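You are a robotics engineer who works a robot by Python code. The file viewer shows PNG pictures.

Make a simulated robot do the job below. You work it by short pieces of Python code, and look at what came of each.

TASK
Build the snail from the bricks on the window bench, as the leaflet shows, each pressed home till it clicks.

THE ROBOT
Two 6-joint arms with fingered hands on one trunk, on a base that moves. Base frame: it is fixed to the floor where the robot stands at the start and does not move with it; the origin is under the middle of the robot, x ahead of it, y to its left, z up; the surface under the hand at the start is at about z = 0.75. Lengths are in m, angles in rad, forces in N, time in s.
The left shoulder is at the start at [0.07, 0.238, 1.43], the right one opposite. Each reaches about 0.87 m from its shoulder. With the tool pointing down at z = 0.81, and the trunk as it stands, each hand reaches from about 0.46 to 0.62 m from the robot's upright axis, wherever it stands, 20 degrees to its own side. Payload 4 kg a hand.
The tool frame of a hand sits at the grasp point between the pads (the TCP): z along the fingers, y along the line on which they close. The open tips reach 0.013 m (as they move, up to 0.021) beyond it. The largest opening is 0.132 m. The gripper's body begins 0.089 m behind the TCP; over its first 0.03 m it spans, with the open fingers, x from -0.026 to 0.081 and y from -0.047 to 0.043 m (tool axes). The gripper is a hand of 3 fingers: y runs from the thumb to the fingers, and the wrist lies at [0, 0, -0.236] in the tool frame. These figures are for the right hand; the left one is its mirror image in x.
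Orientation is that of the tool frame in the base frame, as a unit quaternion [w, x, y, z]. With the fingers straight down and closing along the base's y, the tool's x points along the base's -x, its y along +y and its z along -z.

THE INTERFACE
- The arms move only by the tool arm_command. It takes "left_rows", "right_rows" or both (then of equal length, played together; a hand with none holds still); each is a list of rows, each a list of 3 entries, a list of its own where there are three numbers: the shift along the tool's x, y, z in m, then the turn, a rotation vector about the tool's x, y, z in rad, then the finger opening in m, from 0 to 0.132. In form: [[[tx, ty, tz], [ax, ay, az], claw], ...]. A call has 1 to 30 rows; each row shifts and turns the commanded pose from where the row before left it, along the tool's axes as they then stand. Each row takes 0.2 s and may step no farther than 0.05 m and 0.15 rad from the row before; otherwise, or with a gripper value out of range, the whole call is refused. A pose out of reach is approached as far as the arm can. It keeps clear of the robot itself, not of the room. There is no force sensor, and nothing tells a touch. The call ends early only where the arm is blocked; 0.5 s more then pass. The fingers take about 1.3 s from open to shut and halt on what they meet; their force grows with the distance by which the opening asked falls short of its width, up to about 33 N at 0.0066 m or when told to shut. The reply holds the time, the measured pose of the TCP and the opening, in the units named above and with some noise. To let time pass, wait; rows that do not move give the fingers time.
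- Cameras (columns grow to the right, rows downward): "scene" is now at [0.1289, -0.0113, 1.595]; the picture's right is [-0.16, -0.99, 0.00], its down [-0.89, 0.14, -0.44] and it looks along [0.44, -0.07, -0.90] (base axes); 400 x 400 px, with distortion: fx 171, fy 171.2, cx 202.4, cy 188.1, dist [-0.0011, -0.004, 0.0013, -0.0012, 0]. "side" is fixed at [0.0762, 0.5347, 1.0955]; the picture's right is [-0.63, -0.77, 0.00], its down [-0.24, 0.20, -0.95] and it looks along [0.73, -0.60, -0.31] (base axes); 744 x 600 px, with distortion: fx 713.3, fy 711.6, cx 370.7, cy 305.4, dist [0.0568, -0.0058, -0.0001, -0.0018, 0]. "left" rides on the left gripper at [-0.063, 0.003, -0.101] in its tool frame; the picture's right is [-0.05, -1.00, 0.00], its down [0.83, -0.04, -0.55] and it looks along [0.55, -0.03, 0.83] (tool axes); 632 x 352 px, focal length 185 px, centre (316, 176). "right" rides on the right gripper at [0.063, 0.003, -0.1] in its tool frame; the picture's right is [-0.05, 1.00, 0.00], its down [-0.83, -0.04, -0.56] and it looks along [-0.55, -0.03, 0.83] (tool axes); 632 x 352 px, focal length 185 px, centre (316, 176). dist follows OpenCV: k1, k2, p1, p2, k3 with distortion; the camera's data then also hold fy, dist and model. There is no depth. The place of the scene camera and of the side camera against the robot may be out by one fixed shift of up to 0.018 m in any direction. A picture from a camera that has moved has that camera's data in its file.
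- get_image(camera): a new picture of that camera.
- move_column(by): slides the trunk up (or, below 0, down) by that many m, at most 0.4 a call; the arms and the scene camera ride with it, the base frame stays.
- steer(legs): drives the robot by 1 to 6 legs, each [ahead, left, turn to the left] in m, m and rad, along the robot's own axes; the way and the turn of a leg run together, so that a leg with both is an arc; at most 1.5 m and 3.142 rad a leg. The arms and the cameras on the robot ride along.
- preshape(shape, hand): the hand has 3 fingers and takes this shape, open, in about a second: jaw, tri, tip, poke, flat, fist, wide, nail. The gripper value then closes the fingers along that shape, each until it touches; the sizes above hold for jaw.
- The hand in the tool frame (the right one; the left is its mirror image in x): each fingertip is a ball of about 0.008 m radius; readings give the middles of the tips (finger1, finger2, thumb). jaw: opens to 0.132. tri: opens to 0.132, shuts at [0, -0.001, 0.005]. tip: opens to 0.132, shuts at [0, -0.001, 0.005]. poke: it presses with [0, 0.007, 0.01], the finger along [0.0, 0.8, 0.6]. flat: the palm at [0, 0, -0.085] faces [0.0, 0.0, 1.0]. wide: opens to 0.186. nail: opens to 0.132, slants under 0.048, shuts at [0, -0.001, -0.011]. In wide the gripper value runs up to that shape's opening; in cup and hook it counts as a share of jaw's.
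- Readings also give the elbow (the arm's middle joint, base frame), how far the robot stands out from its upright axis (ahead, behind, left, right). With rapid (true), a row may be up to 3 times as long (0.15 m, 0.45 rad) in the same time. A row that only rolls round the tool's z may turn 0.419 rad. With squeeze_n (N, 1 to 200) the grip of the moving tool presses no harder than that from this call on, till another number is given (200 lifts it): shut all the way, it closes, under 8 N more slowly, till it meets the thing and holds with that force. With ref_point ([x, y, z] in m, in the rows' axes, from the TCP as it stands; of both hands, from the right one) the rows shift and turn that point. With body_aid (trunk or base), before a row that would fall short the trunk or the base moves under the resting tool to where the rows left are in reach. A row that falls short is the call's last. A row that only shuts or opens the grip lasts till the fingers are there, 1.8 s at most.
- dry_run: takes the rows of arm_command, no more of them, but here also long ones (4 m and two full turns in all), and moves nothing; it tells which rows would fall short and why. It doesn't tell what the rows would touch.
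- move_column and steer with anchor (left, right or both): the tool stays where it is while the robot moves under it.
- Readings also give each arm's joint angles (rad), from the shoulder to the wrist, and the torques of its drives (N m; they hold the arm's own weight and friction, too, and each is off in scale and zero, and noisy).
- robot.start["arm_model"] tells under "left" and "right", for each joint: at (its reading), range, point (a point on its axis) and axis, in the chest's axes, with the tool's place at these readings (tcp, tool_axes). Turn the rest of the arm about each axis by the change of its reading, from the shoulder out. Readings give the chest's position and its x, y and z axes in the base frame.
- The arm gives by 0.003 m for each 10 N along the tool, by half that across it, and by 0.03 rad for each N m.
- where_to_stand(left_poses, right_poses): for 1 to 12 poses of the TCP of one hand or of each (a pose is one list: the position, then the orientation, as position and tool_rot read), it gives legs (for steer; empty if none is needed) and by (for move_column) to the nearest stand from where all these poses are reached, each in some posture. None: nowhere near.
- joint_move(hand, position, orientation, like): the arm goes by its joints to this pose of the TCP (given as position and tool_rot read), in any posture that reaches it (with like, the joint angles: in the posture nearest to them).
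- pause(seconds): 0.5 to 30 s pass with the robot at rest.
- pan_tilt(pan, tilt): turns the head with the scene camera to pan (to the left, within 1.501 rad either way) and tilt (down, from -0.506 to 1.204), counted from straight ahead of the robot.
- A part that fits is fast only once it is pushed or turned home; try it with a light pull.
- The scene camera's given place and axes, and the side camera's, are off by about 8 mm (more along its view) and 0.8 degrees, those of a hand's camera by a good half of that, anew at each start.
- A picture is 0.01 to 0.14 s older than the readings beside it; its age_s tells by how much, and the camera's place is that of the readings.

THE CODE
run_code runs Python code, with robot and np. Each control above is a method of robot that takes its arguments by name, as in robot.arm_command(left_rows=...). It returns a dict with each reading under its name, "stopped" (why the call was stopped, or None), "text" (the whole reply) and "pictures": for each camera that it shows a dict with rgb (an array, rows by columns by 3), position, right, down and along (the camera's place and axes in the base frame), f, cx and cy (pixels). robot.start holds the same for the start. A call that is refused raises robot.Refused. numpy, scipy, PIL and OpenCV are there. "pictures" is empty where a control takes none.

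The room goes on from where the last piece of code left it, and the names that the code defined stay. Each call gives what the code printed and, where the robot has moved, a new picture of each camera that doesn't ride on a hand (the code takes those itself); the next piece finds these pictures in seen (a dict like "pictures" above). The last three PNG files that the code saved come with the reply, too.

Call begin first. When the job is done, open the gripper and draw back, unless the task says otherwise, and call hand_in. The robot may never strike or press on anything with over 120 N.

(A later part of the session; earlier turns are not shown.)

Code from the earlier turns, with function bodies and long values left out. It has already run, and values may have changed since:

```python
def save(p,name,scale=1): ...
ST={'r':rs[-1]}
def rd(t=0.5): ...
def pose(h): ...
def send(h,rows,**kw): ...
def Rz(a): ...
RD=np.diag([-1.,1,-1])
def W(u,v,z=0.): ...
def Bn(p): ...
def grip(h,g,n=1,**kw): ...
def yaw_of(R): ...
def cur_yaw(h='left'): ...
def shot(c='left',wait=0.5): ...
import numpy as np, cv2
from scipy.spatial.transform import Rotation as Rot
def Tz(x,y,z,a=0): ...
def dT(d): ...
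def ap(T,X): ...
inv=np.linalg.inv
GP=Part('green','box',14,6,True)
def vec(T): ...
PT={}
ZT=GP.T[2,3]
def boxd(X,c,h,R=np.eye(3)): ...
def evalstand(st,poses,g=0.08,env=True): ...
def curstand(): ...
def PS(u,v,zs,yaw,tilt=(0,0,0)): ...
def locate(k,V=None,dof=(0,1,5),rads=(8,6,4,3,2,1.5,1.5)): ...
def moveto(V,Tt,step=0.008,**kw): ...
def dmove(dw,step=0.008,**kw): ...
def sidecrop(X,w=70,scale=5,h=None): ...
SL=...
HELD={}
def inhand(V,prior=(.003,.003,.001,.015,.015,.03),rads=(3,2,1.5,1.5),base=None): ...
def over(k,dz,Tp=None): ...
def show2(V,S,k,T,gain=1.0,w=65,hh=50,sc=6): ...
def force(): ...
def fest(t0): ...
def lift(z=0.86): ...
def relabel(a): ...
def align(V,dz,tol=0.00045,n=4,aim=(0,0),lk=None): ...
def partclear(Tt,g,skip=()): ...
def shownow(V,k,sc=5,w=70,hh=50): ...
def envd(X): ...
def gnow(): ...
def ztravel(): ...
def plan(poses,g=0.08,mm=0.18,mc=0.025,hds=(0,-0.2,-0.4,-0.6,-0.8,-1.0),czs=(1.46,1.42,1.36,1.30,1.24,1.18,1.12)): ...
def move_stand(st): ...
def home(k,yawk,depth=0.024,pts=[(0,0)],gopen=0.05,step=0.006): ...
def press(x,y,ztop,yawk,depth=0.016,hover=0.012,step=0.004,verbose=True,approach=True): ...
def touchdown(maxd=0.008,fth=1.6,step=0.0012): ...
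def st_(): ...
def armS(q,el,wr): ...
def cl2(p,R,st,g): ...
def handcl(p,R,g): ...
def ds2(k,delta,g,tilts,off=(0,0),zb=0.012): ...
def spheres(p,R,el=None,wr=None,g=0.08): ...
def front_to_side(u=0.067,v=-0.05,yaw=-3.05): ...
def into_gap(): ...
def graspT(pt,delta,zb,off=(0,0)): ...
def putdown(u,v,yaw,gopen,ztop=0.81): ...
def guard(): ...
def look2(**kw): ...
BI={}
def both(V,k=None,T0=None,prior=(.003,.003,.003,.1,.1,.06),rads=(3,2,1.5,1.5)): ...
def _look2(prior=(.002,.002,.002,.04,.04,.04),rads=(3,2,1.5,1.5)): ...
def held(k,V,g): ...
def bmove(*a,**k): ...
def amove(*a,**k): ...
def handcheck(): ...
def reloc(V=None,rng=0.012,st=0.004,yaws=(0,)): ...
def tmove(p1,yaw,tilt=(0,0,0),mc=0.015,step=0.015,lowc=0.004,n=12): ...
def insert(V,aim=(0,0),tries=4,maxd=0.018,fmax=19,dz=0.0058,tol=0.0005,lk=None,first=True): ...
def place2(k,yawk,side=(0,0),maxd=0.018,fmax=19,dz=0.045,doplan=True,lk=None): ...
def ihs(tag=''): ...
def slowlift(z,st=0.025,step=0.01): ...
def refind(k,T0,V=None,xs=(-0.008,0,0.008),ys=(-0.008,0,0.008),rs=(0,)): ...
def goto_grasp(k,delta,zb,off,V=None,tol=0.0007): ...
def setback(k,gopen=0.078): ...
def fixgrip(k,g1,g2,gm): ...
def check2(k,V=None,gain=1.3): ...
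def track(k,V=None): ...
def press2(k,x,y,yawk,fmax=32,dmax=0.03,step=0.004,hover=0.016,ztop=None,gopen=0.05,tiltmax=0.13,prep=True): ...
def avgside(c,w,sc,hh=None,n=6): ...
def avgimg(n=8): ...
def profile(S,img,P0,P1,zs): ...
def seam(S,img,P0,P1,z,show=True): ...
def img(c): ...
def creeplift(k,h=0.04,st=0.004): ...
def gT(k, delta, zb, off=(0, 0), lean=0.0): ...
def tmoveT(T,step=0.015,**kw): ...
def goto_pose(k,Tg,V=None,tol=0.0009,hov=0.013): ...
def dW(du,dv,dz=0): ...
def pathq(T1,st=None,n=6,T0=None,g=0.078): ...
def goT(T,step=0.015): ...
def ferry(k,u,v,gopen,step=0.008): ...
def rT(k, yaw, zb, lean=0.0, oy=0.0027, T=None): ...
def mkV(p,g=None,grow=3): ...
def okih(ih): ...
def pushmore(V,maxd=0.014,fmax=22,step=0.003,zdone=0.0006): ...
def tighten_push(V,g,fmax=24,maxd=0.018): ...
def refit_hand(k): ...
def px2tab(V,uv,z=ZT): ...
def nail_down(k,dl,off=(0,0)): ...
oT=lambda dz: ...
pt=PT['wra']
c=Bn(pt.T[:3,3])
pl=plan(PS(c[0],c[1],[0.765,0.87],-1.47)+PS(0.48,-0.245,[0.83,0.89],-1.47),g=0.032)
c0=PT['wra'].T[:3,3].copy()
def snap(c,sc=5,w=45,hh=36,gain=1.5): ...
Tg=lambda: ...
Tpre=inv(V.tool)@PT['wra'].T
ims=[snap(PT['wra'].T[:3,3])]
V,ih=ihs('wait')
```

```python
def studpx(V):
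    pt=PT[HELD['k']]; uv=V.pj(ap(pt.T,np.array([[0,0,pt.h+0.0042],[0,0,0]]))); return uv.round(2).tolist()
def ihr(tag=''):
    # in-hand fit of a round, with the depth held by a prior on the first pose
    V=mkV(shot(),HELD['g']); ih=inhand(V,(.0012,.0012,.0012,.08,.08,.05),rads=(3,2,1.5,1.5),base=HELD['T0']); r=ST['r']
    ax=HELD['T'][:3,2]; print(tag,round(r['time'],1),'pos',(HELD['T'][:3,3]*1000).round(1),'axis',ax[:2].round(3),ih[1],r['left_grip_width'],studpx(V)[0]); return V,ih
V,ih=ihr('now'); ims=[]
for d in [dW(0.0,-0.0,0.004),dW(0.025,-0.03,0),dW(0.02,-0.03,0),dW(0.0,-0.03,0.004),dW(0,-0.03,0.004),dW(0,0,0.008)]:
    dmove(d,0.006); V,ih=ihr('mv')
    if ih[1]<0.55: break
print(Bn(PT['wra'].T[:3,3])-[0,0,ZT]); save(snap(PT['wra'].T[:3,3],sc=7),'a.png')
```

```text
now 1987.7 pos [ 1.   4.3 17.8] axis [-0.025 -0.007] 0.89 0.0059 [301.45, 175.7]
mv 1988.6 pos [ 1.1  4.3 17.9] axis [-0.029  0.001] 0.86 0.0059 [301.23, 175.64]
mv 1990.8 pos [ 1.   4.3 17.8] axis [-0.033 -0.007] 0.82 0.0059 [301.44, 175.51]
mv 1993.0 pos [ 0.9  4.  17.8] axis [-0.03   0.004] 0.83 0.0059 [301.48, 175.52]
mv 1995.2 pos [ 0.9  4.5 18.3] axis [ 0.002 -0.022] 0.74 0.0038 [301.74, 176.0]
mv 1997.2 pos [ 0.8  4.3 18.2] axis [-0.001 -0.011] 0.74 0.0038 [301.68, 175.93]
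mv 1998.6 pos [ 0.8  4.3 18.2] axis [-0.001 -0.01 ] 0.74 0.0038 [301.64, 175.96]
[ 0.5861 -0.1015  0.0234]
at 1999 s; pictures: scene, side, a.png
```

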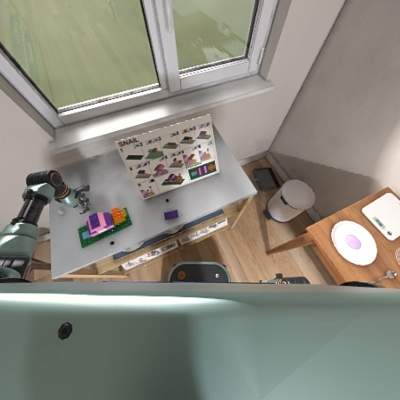

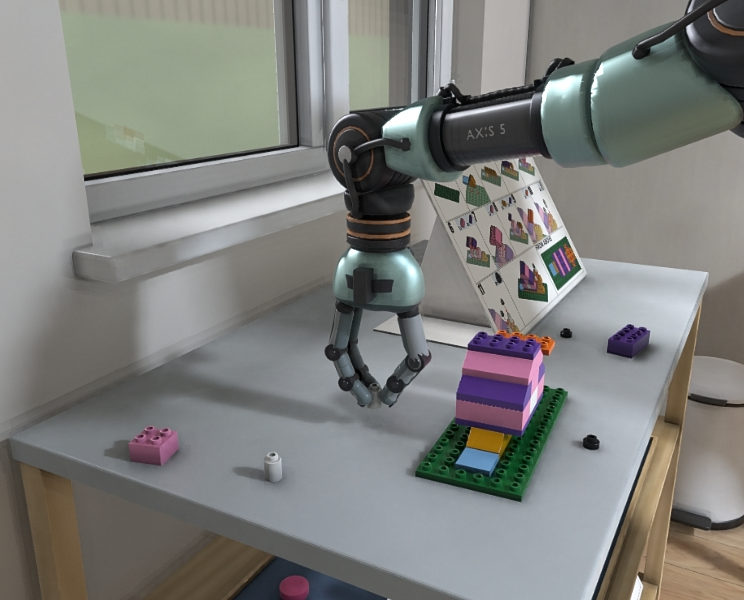

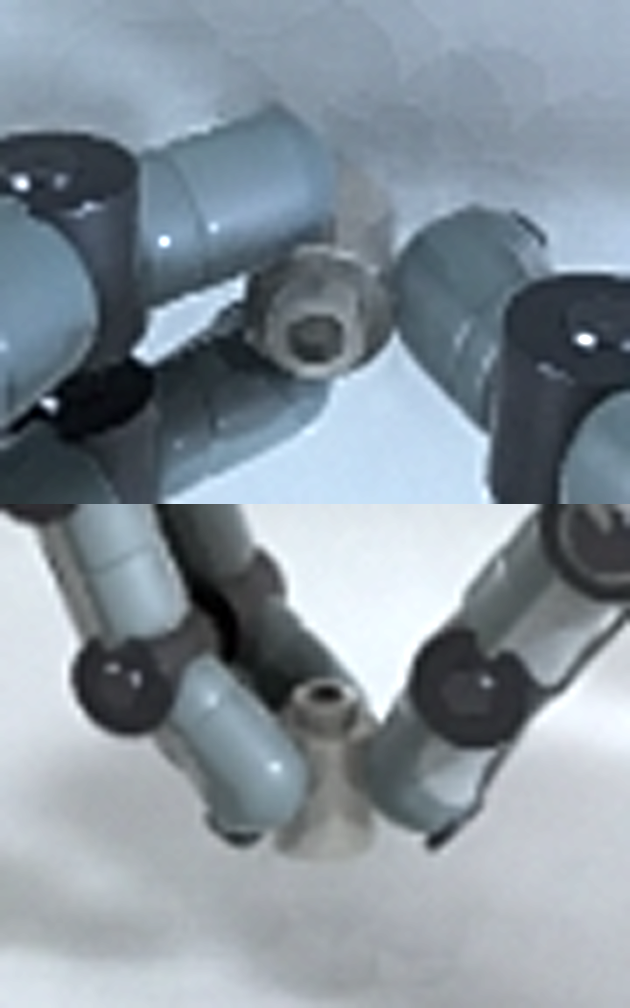

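```python
import inspect
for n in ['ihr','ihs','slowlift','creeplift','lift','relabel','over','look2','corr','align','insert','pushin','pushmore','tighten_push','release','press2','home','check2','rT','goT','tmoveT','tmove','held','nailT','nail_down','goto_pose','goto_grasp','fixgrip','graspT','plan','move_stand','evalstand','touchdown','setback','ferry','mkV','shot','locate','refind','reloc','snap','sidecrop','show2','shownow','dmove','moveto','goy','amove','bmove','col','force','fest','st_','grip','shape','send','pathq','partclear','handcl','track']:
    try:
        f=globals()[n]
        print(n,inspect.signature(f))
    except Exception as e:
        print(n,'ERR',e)
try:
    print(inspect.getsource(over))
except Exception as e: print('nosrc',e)
print(HELD)
```

```text
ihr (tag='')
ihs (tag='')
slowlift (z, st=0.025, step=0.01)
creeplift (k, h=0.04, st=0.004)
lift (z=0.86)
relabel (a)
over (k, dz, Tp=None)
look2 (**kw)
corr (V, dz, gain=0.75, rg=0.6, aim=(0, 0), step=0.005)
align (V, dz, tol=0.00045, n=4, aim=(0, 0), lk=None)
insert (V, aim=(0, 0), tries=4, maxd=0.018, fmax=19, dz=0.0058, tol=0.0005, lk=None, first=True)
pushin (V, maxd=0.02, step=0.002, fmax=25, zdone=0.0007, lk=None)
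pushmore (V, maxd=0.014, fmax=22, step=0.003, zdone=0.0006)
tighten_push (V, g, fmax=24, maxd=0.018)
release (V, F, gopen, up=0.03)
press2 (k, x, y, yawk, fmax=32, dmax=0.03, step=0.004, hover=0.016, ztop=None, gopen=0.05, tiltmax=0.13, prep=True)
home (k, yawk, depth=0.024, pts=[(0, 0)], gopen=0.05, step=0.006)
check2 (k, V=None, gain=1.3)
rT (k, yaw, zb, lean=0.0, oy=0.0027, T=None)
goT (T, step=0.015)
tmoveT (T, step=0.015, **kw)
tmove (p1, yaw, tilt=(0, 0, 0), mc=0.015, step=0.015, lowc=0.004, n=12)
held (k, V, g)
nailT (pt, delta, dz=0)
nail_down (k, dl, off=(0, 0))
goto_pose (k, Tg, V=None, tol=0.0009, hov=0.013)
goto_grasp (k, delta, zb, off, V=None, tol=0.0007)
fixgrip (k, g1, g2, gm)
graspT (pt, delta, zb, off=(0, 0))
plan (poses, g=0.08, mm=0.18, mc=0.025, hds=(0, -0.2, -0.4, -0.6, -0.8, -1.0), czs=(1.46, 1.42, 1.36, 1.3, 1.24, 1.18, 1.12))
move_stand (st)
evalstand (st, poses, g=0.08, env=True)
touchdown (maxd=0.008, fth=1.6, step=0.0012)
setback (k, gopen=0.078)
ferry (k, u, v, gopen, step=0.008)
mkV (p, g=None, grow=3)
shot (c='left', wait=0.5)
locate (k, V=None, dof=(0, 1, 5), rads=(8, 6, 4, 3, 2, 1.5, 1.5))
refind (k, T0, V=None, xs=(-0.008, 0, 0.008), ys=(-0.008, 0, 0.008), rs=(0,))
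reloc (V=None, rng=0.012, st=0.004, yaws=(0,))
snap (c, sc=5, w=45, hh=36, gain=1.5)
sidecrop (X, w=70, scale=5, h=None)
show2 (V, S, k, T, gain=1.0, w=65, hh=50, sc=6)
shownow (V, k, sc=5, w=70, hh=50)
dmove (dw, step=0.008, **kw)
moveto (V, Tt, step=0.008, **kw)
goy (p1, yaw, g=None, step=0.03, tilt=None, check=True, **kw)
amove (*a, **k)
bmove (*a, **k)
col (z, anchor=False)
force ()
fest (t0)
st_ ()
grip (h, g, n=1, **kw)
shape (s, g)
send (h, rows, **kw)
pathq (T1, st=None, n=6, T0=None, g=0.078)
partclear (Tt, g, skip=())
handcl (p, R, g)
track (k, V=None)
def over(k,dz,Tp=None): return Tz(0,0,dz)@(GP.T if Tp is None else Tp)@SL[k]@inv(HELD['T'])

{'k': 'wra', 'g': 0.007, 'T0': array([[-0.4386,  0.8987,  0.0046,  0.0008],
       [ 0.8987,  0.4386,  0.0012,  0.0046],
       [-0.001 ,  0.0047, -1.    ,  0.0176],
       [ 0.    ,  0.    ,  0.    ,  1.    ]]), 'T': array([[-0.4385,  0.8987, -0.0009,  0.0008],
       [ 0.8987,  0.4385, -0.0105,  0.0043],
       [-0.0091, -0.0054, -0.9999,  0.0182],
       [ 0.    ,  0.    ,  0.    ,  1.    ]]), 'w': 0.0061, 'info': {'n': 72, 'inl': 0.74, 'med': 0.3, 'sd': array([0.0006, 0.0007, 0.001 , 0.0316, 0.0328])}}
at 1999 s; pictures: none, as the robot has not moved
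```

```python
for k,T in SL.items(): print(k,(T[:3,3]*1000).round(1),round(np.arctan2(T[1,0],T[0,0]),2),PT[k].kind,getattr(PT[k],'a',None),getattr(PT[k],'b',None),PT[k].h)
print(GP.T.round(4)); print(pose('left')); print(cur_yaw(),curstand())
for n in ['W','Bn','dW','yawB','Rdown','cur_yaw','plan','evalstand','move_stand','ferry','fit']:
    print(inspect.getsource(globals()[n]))
```

```text
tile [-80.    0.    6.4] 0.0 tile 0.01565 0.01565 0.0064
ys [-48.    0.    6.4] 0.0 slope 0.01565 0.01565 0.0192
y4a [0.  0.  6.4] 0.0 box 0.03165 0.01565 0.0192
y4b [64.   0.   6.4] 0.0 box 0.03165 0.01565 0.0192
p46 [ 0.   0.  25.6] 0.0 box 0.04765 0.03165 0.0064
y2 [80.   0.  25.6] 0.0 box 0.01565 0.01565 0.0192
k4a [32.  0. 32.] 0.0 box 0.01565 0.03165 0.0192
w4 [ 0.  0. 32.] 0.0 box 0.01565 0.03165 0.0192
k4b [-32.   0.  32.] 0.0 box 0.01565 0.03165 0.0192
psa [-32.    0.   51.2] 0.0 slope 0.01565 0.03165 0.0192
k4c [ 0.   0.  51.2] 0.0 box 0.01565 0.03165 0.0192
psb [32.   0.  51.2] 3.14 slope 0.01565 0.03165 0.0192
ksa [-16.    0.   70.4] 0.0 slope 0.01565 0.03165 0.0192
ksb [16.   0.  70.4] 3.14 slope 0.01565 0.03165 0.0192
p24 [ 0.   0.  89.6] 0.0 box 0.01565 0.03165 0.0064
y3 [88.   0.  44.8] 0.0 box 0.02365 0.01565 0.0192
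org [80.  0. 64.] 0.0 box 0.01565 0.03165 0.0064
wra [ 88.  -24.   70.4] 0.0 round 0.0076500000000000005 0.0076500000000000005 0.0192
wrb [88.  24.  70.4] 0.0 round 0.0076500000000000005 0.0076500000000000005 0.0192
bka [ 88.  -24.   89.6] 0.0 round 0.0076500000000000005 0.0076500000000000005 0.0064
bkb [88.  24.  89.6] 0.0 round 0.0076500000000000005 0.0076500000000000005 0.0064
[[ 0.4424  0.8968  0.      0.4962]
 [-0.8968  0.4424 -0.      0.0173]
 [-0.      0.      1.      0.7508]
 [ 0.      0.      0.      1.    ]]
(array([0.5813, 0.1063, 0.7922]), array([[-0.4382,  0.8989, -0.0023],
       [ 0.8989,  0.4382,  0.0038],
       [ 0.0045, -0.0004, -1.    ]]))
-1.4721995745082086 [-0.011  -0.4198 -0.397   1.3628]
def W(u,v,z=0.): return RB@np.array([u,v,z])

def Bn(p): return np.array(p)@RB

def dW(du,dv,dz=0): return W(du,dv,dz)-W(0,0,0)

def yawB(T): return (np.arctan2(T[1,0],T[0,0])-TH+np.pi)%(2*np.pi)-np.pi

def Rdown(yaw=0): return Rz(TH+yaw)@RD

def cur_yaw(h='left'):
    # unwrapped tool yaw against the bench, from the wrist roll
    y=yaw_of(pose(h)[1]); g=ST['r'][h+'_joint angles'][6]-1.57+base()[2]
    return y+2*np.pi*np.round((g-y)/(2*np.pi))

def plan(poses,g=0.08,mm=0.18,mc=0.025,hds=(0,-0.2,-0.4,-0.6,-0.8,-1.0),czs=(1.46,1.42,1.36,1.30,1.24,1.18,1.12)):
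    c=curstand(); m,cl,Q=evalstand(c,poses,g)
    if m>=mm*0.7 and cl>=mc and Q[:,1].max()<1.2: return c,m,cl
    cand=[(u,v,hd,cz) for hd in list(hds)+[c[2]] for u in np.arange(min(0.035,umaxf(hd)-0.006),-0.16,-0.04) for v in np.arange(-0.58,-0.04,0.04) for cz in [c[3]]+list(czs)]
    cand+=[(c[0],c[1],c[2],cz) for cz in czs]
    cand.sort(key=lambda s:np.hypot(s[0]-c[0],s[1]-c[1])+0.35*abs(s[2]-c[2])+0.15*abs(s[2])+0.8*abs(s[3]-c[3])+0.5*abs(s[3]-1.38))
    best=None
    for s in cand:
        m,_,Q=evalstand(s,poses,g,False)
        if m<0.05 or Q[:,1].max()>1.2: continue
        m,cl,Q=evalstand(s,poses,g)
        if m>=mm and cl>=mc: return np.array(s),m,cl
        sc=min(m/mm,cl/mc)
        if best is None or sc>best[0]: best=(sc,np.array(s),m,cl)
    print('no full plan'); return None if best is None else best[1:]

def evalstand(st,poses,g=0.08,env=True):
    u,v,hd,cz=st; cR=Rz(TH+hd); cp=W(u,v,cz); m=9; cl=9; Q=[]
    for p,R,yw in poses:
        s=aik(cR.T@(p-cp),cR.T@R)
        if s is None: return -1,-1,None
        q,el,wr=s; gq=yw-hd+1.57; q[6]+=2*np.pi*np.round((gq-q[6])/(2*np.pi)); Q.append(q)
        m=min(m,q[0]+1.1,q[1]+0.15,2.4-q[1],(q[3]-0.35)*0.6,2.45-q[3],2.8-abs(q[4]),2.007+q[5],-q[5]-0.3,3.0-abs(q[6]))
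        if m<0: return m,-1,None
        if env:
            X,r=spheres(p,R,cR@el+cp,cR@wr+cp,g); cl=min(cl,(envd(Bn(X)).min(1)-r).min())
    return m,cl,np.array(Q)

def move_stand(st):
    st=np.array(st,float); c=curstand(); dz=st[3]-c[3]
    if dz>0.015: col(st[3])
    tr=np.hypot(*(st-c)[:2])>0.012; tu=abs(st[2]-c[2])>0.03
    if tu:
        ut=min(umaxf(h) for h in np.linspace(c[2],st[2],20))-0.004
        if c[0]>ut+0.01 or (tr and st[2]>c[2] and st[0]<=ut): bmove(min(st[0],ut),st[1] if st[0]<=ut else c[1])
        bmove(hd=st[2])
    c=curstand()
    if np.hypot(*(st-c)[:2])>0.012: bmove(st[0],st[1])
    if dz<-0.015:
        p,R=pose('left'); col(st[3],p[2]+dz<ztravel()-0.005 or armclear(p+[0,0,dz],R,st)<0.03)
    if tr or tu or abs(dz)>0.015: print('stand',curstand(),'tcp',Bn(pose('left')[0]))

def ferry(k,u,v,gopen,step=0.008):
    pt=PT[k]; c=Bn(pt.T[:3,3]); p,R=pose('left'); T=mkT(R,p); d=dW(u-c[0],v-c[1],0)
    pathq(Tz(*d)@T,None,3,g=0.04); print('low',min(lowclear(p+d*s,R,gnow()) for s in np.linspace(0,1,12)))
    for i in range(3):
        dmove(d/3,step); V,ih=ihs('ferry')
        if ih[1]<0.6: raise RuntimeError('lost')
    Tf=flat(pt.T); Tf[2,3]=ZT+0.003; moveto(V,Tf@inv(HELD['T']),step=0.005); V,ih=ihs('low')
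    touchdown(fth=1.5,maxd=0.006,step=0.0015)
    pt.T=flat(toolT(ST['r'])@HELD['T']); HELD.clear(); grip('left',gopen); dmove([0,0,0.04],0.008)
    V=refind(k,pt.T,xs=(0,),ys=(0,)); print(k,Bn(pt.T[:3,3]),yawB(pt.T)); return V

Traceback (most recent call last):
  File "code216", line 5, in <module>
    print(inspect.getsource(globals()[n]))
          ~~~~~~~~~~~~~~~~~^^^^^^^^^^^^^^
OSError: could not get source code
at 1999 s; pictures: none, as the robot has not moved
```

```python
V,ih=ihr('now')
for i in range(3):
    dmove([0,0,0.02],0.005); V,ih=ihr('up%d'%i)
print(Bn(pose('left')[0]))
save(np.clip(V.p['rgb']*1.2,0,255).astype(np.uint8),'a.png') if False else None
from PIL import Image
Image.fromarray(cv2.resize(V.p['rgb'],None,fx=2,fy=2,interpolation=cv2.INTER_CUBIC)).save('a.png')
```

```text
now 1999.6 pos [ 0.7  4.1 18.2] axis [ 0.002 -0.005] 0.74 0.0038 [301.64, 175.95]
up0 2001.4 pos [ 0.9  4.5 18.3] axis [ 0.003 -0.018] 0.81 0.0038 [301.58, 176.01]
up1 2002.9 pos [ 0.9  4.4 18.2] axis [-0.002 -0.013] 0.79 0.0038 [301.62, 176.02]
up2 2004.8 pos [ 0.9  4.4 18.2] axis [-0.003 -0.015] 0.75 0.0038 [301.67, 175.96]
[ 0.5817 -0.102   0.8523]
at 2005 s; pictures: scene, side, a.png
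```

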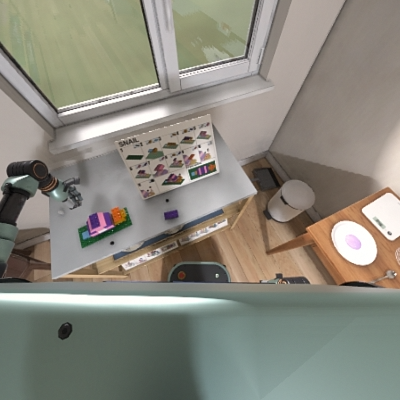

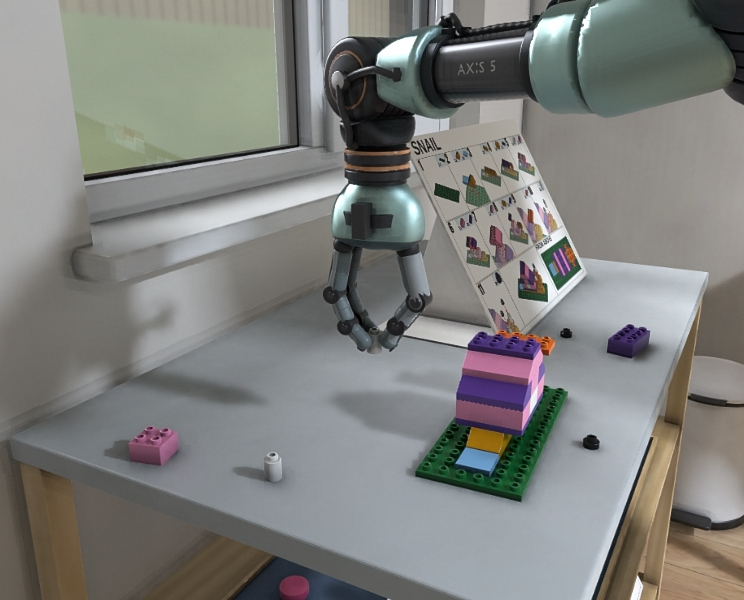

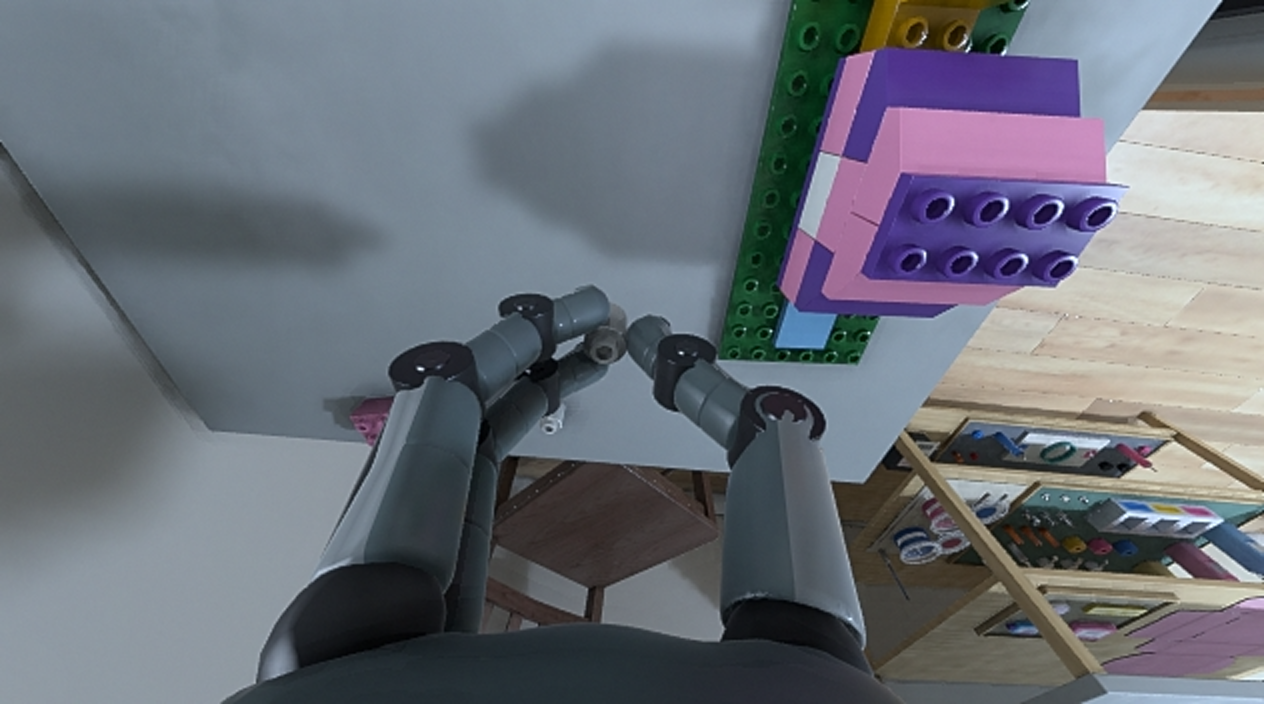

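```python
def yawfix(k,yawk):
    # relabel a held round so that the tool has the wanted yaw against the plate at its slot
    T=inv(GP.T)@over(k,0); want=Rz(yawk*np.pi/2+np.pi/2)@RD
    a=Rot.from_matrix(want@T[:3,:3].T).as_rotvec()[2]; relabel(-a); T=inv(GP.T)@over(k,0)
    print('yaw left',Rot.from_matrix(want@T[:3,:3].T).as_rotvec().round(3))
yawfix('wra',-1); print(yaw_of(over('wra',0)[:3,:3]))
for first,second in (('wra','wrb'),('wrb','wra')):
    Tt=GP.T@SL[second]@inv(HELD['T'])
    for g in (0.007,0.016,0.026,0.035):
        X,r=spheres(Tt[:3,3],Tt[:3,:3],g=g); hh=0.0192+0.004
        d=(boxd(ap(inv(GP.T@SL[first]),X),np.array([0,0,hh/2]),[.0077,.0077,hh/2])-r).min()
        print(first,'placed; placing',second,g,round(d*1000,1),partclear(Tt,g))
for k in('wra','wrb'):
    T=over(k,0.01); print(k,Bn(T[:3,3])); pathq(T,None,4,g=0.02)
```

```text
yaw left [0.015 0.003 0.   ]
-1.4675093753382027
wra placed; placing wrb 0.007 11.1 (0.0009, 'org')
wra placed; placing wrb 0.016 7.4 (0.0013, 'org')
wra placed; placing wrb 0.026 3.9 (0.0014, 'org')
wra placed; placing wrb 0.035 1.6 (0.0015, 'org')
wrb placed; placing wra 0.007 18.0 (0.0009, 'org')
wrb placed; placing wra 0.016 13.8 (0.0008, 'org')
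wrb placed; placing wra 0.026 9.5 (0.0007, 'org')
wrb placed; placing wra 0.035 5.8 (0.0007, 'org')
wra [ 0.4525 -0.2476  0.8495]
   [ 0.582 -0.102  0.852] (np.float64(0.245), np.float64(0.5), array([ 0.09,  0.75,  0.  ,  1.35,  0.75, -1.5 ,  0.34])) 0.169
   [ 0.539 -0.15   0.851] (np.float64(0.229), np.float64(0.46), array([-0.03,  0.7 ,  0.  ,  1.58,  0.71, -1.55,  0.5 ])) 0.144
   [ 0.496 -0.199  0.85 ] (np.float64(0.194), np.float64(0.38), array([-0.11,  0.6 ,  0.  ,  1.75,  0.61, -1.62,  0.6 ])) 0.139
   [ 0.453 -0.248  0.849] (np.float64(0.208), np.float64(0.29), array([-0.16,  0.43,  0.  ,  1.89,  0.44, -1.71,  0.64])) 0.124
wrb [ 0.5003 -0.2426  0.8495]
   [ 0.582 -0.102  0.852] (np.float64(0.245), np.float64(0.5), array([ 0.09,  0.75,  0.  ,  1.35,  0.75, -1.5 ,  0.34])) 0.169
   [ 0.555 -0.149  0.851] (np.float64(0.221), np.float64(0.45), array([ 0.03,  0.68,  0.  ,  1.51,  0.69, -1.56,  0.46])) 0.137
   [ 0.527 -0.196  0.85 ] (np.float64(0.197), np.float64(0.38), array([-0.01,  0.58,  0.  ,  1.64,  0.59, -1.63,  0.54])) 0.118
   [ 0.5   -0.243  0.849] (np.float64(0.167), np.float64(0.3), array([-0.03,  0.44,  0.  ,  1.74,  0.46, -1.71,  0.57])) 0.102
at 2005 s; pictures: none, as the robot has not moved
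```

```python
SL['wra'],SL['wrb']=SL['wrb'].copy(),SL['wra'].copy()
print(SL['wra'][:3,3],SL['wrb'][:3,3])
tmove(W(0.565,-0.215,0.868),-1.47,step=0.01); V,ih=ihr('via')
T=over('wra',0.022); tmoveT(T,step=0.008); V,ih=ihr('over')
V=look2(); 
Image.fromarray(np.clip(show2(V,V.S,'wra',V.tool@HELD['T'],1.3),0,255).astype(np.uint8)).save('a.png') if hasattr(V,'S') else print(dir(V))
```

```text
[0.088  0.024  0.0704] [ 0.088  -0.024   0.0704]
via 2008.3 pos [ 0.6  4.5 18. ] axis [ 0.003 -0.015] 0.71 0.0038 [301.46, 175.86]
over 2011.3 pos [ 0.5  4.4 18. ] axis [ 0.002 -0.01 ] 0.79 0.0038 [301.47, 175.86]
  wra [ 2.  -2.9 22.4  4.8  2.2  1.4] 0.78 0.85
at 2012 s; pictures: scene, side, a.png
```

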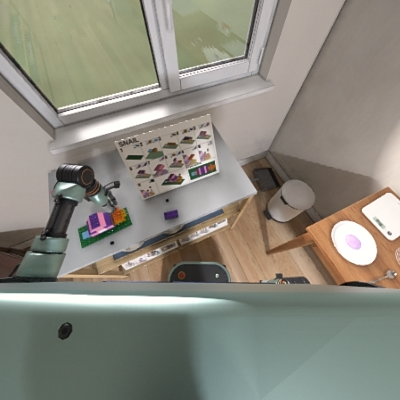

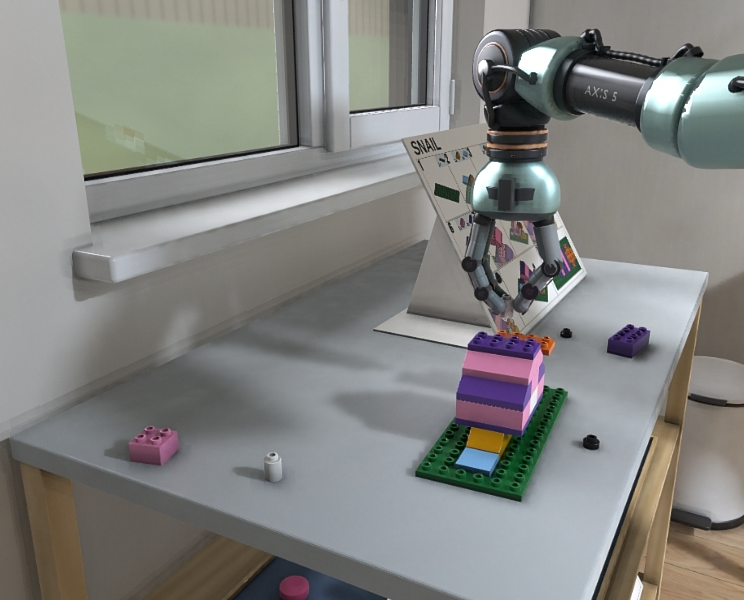

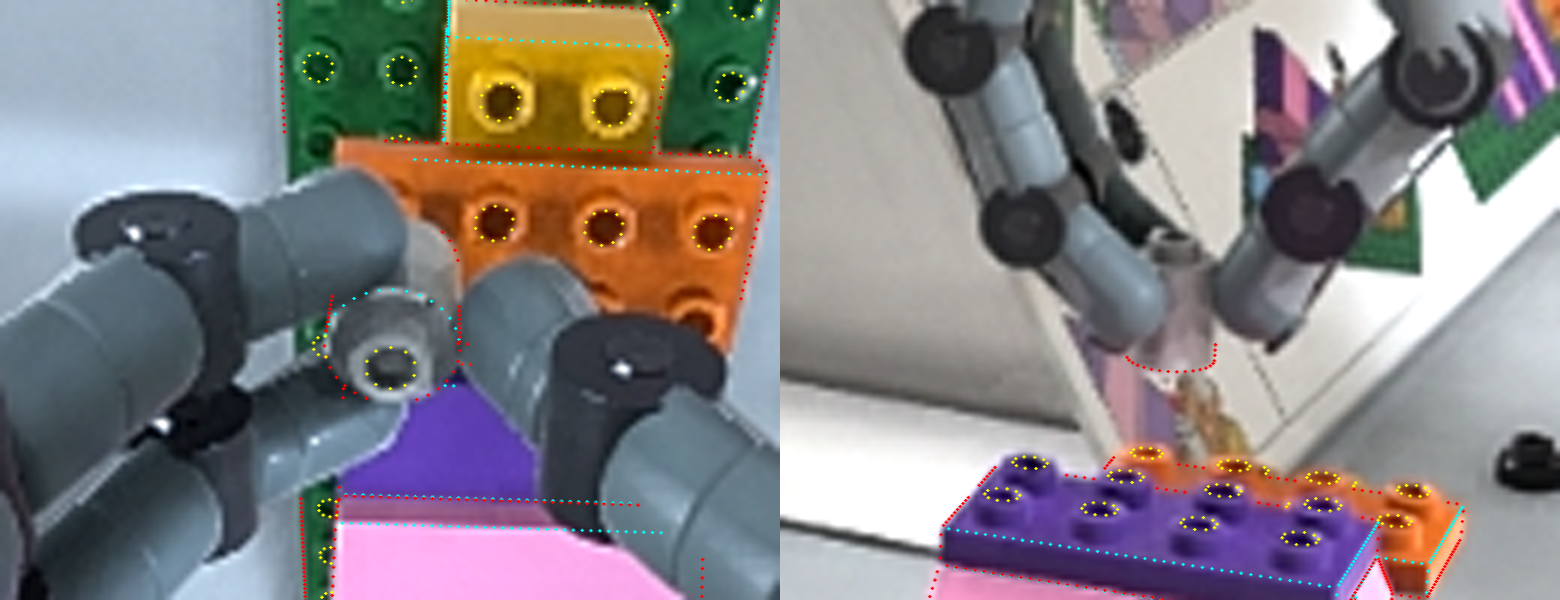

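```python
def sv(a,n='a.png'): Image.fromarray(np.clip(a,0,255).astype(np.uint8)).save(n)
V=align(V,0.012,n=2)
V=align(V,0.006,n=4,tol=0.0004)
sv(show2(V,V.S,'wra',V.tool@HELD['T'],1.3,w=40,hh=34,sc=9)); print(HELD['T'][:3,3]*1000,BI)
```

```text
wra [ 0.3 -0.3 11.6  9.7  0.5  1.5] 0.79 0.85
  wra [ 0.4  0.2 11.8 12.3 -3.8  0.8] 0.74 0.85
  wra [-0.1  0.   6.2  4.1 -0.7  1.2] 0.8 0.85
[-0.4778  4.587  16.728 ] {'inl': 0.8, 'plate': 0.85, 'sd': array([0.0006, 0.0004, 0.0003, 0.021 , 0.0281])}
at 2015 s; pictures: scene, side, a.png
```

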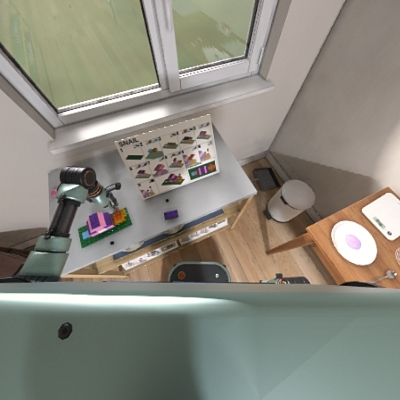

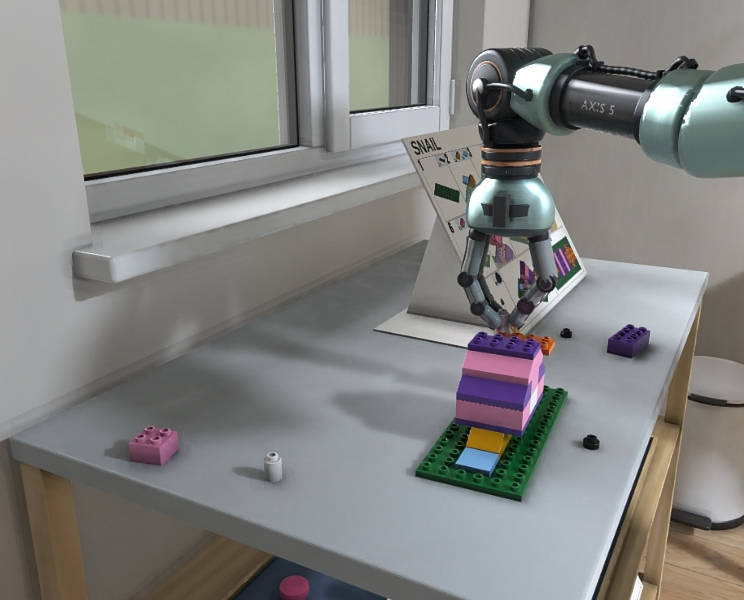

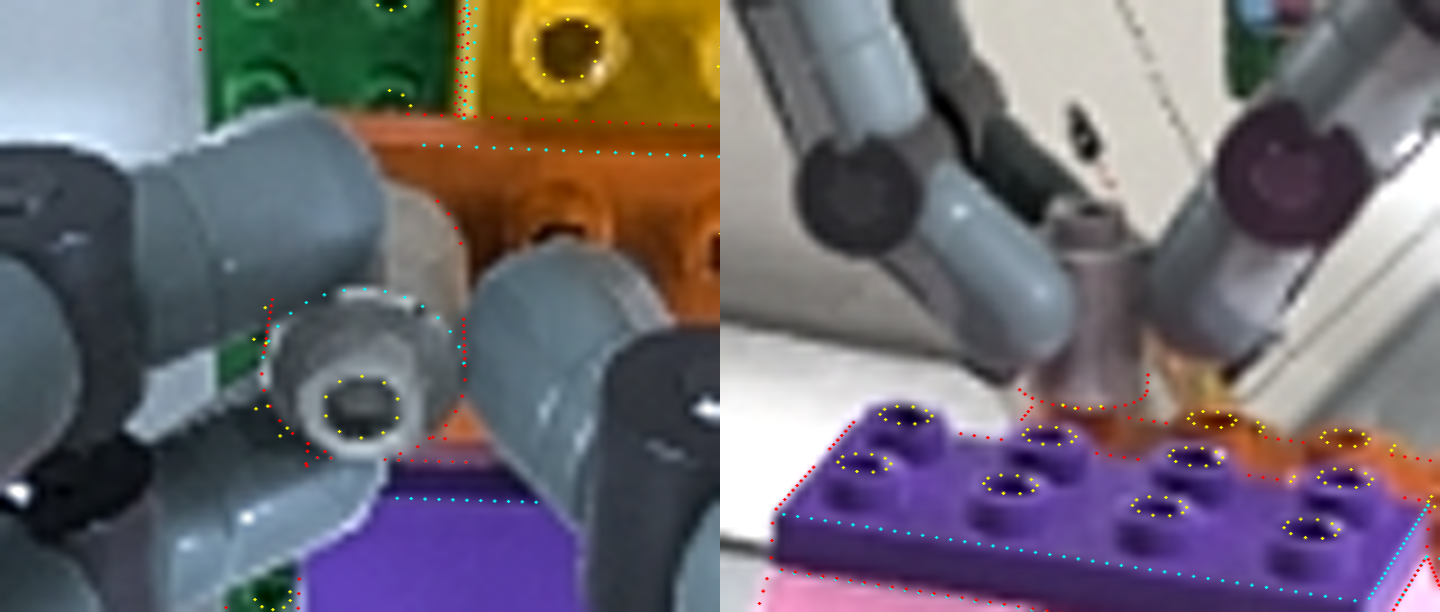

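```python
t0=np.mean([force()[0]]+[(rd(),force()[0])[1] for i in range(2)],0)
def stepdown(s,n=1,fmax=8,zd=0.0005):
    for i in range(n):
        dmove([0,0,-s],0.002); V=look2(); F=fest(t0); c=(inv(V.Tp@SL[HELD['k']])@V.tool)[:3,3]*1000
        print('    F %.1f'%F,'tool',c.round(1),'ih',(HELD['T'][:3,3]*1000).round(1),ST['r']['left_grip_width'])
        if F>fmax or V.err[2]<zd: break
    V.F=F; V.t0=t0; return V
V=stepdown(0.0012,4,fmax=3.5)
sv(show2(V,V.S,'wra',V.tool@HELD['T'],1.3,w=40,hh=34,sc=9))
```

```text
wra [ 0.5  0.5  4.9  1.8 -2.8  1.3] 0.8 0.85
    F 0.2 tool [ 0.1 -3.7 21.8] ih [-0.6  4.5 16.7] 0.0038
  wra [ 0.9  0.1  3.7  2.9 -5.4  1.1] 0.85 0.85
    F 0.6 tool [ 0.4 -4.1 20.5] ih [-0.6  4.5 16.7] 0.0038
  wra [ -0.1  -0.1   2.1  -2.4 -21.8   1.4] 0.67 0.85
    F 3.2 tool [ 0.  -4.3 19.3] ih [-0.   4.6 17.1] 0.0038
  wra [ -0.8  -0.2   0.6 -17.6 -30.1   1.3] 0.8 0.85
    F 2.0 tool [ 0.1 -4.1 18.3] ih [ 0.8  4.3 17.5] 0.0038
at 2021 s; pictures: scene, side, a.png
```

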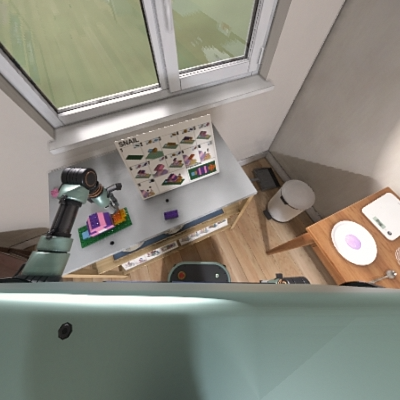

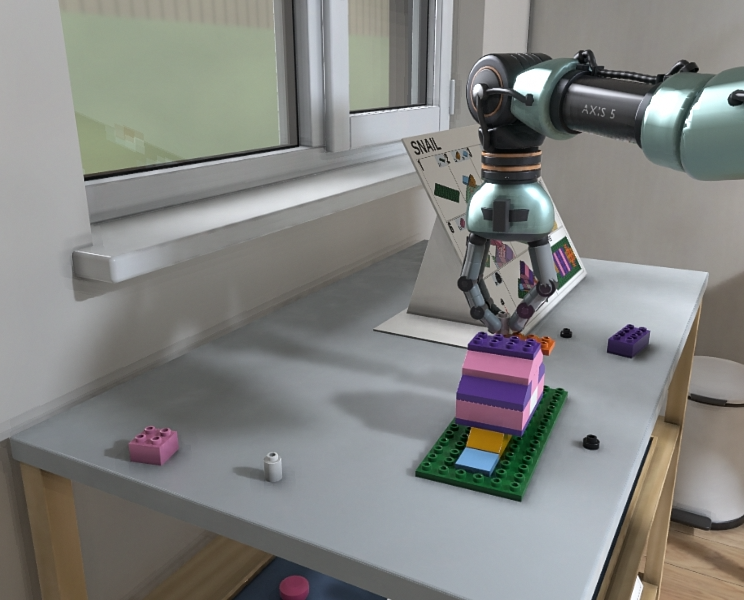

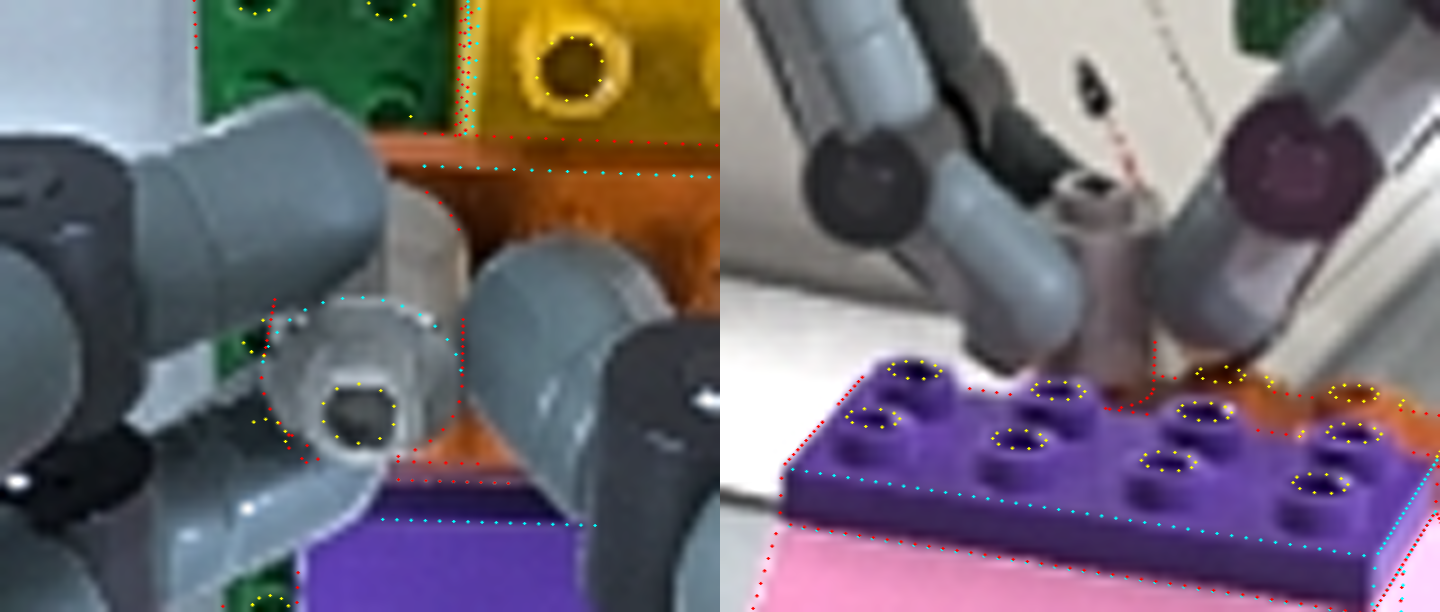

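```python
V=stepdown(0.0013,3,fmax=7,zd=-1)
print(studpx(V), (np.array(ST['r']['left_fingertips'])*1000).round(1))
sv(show2(V,V.S,'wra',V.tool@HELD['T'],1.3,w=40,hh=34,sc=9))
```

```text
wra [ -1.3  -0.2   0.3 -49.6 -52.6   0.9] 0.73 0.86
      plate [-0.6  0.4  1.   1.6] inhand [  0.1  -0.9   0.5 -23.1 -55.   -1. ] 0.0038
    F 2.2 tool [-0.4 -3.4 17.5] ih [ 0.7  3.7 17.1] 0.0038
  wra [ -1.3  -0.3   0.1 -60.6 -62.5   0.4] 0.79 0.85
      plate [-0.   0.   1.1 -1.3] inhand [  0.1  -0.8   0.8 -35.7 -64.7  -1.2] 0.0039
    F 4.8 tool [-0.5 -3.8 17. ] ih [ 0.7  3.8 16.8] 0.0039
  wra [ -1.2  -0.4   0.2 -68.2 -73.1  -0.1] 0.85 0.86
      plate [-0.9 -0.   1.7  0.6] inhand [  0.3  -0.5   1.2 -43.1 -74.9  -1.3] 0.0042
    F 7.2 tool [-0.5 -4.1 16.7] ih [ 0.6  4.1 16.4] 0.0042
[[299.84, 179.21], [303.39, 160.33]] [[-11.6  11.1   4.6]
 [ 12.   10.9   5.5]
 [ -0.3 -10.7   4.3]]
at 2024 s; pictures: scene, side, a.png
```

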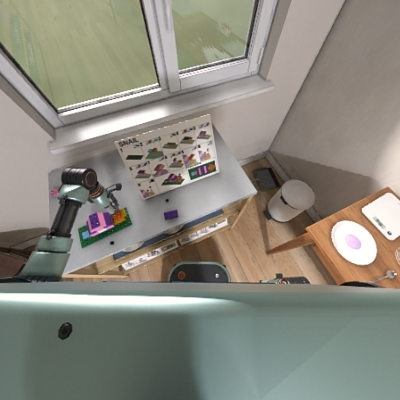

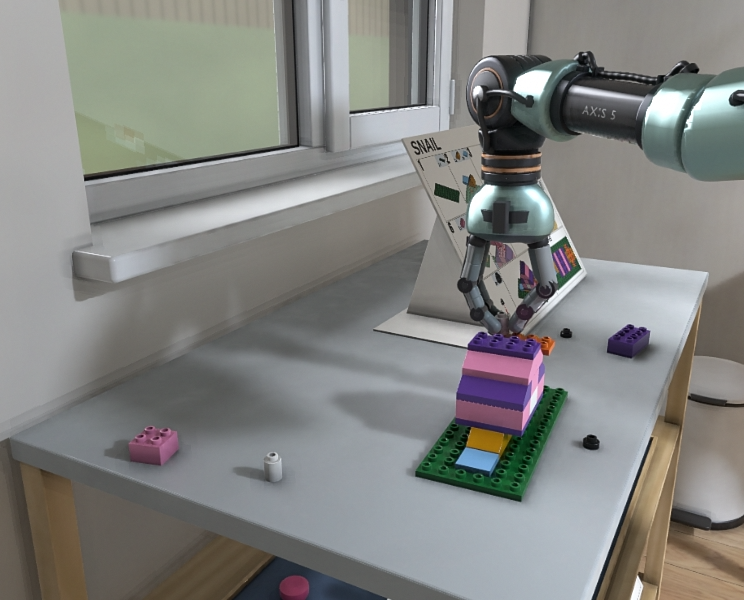

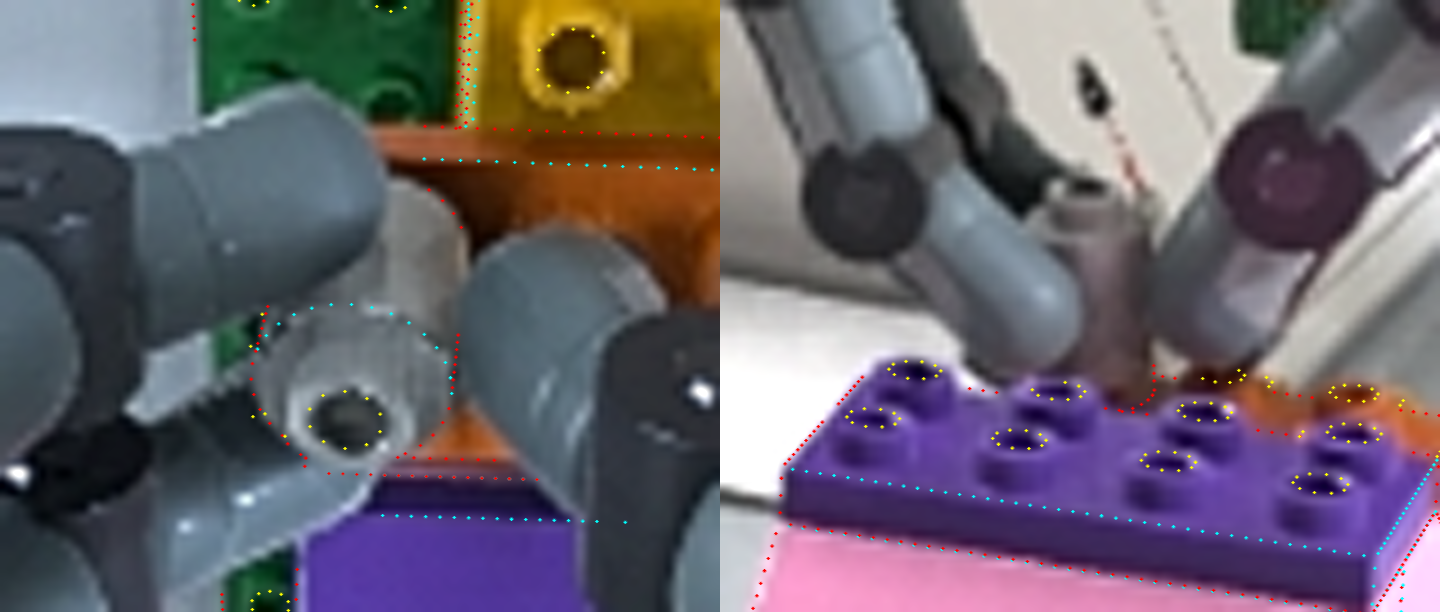

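```python
dmove([0,0,0.003],0.002); V=look2(); print(fest(t0))
grip('left',0.0105); grip('left',0.016); grip('left',0.026)
PT['wra'].T=GP.T@SL['wra']@Tz(0,0,0.001); HELD.clear()
a=snap(PT['wra'].T[:3,3],sc=7,w=40,hh=30)
dmove([0,0,0.022],0.005); grip('left',0.05)
V=check2('wra'); sv(V.img); sv(a,'b.png')
```

```text
wra [ -1.   -0.5   0.6 -64.7 -70.5   1.7] 0.78 0.86
      plate [ 0.1 -0.4  1.4  0.2] inhand [  0.5  -0.9   1.2 -38.8 -73.1  -1.2] 0.0042
0.6492246437611158
wra plate [0.5 0.4 1.  0.1] 0.86
  wra [  0.   -0.4   3.1 -46.7 -44.5   0.1] 0.75 0.86
  wra [  0.   -0.4   3.2 -45.9 -43.9   0.2] 0.75 0.86
  wra [  0.1  -0.4   3.2 -46.9 -44.2   0. ] 0.75 0.86
at 2030 s; pictures: scene, side, a.png, b.png
```

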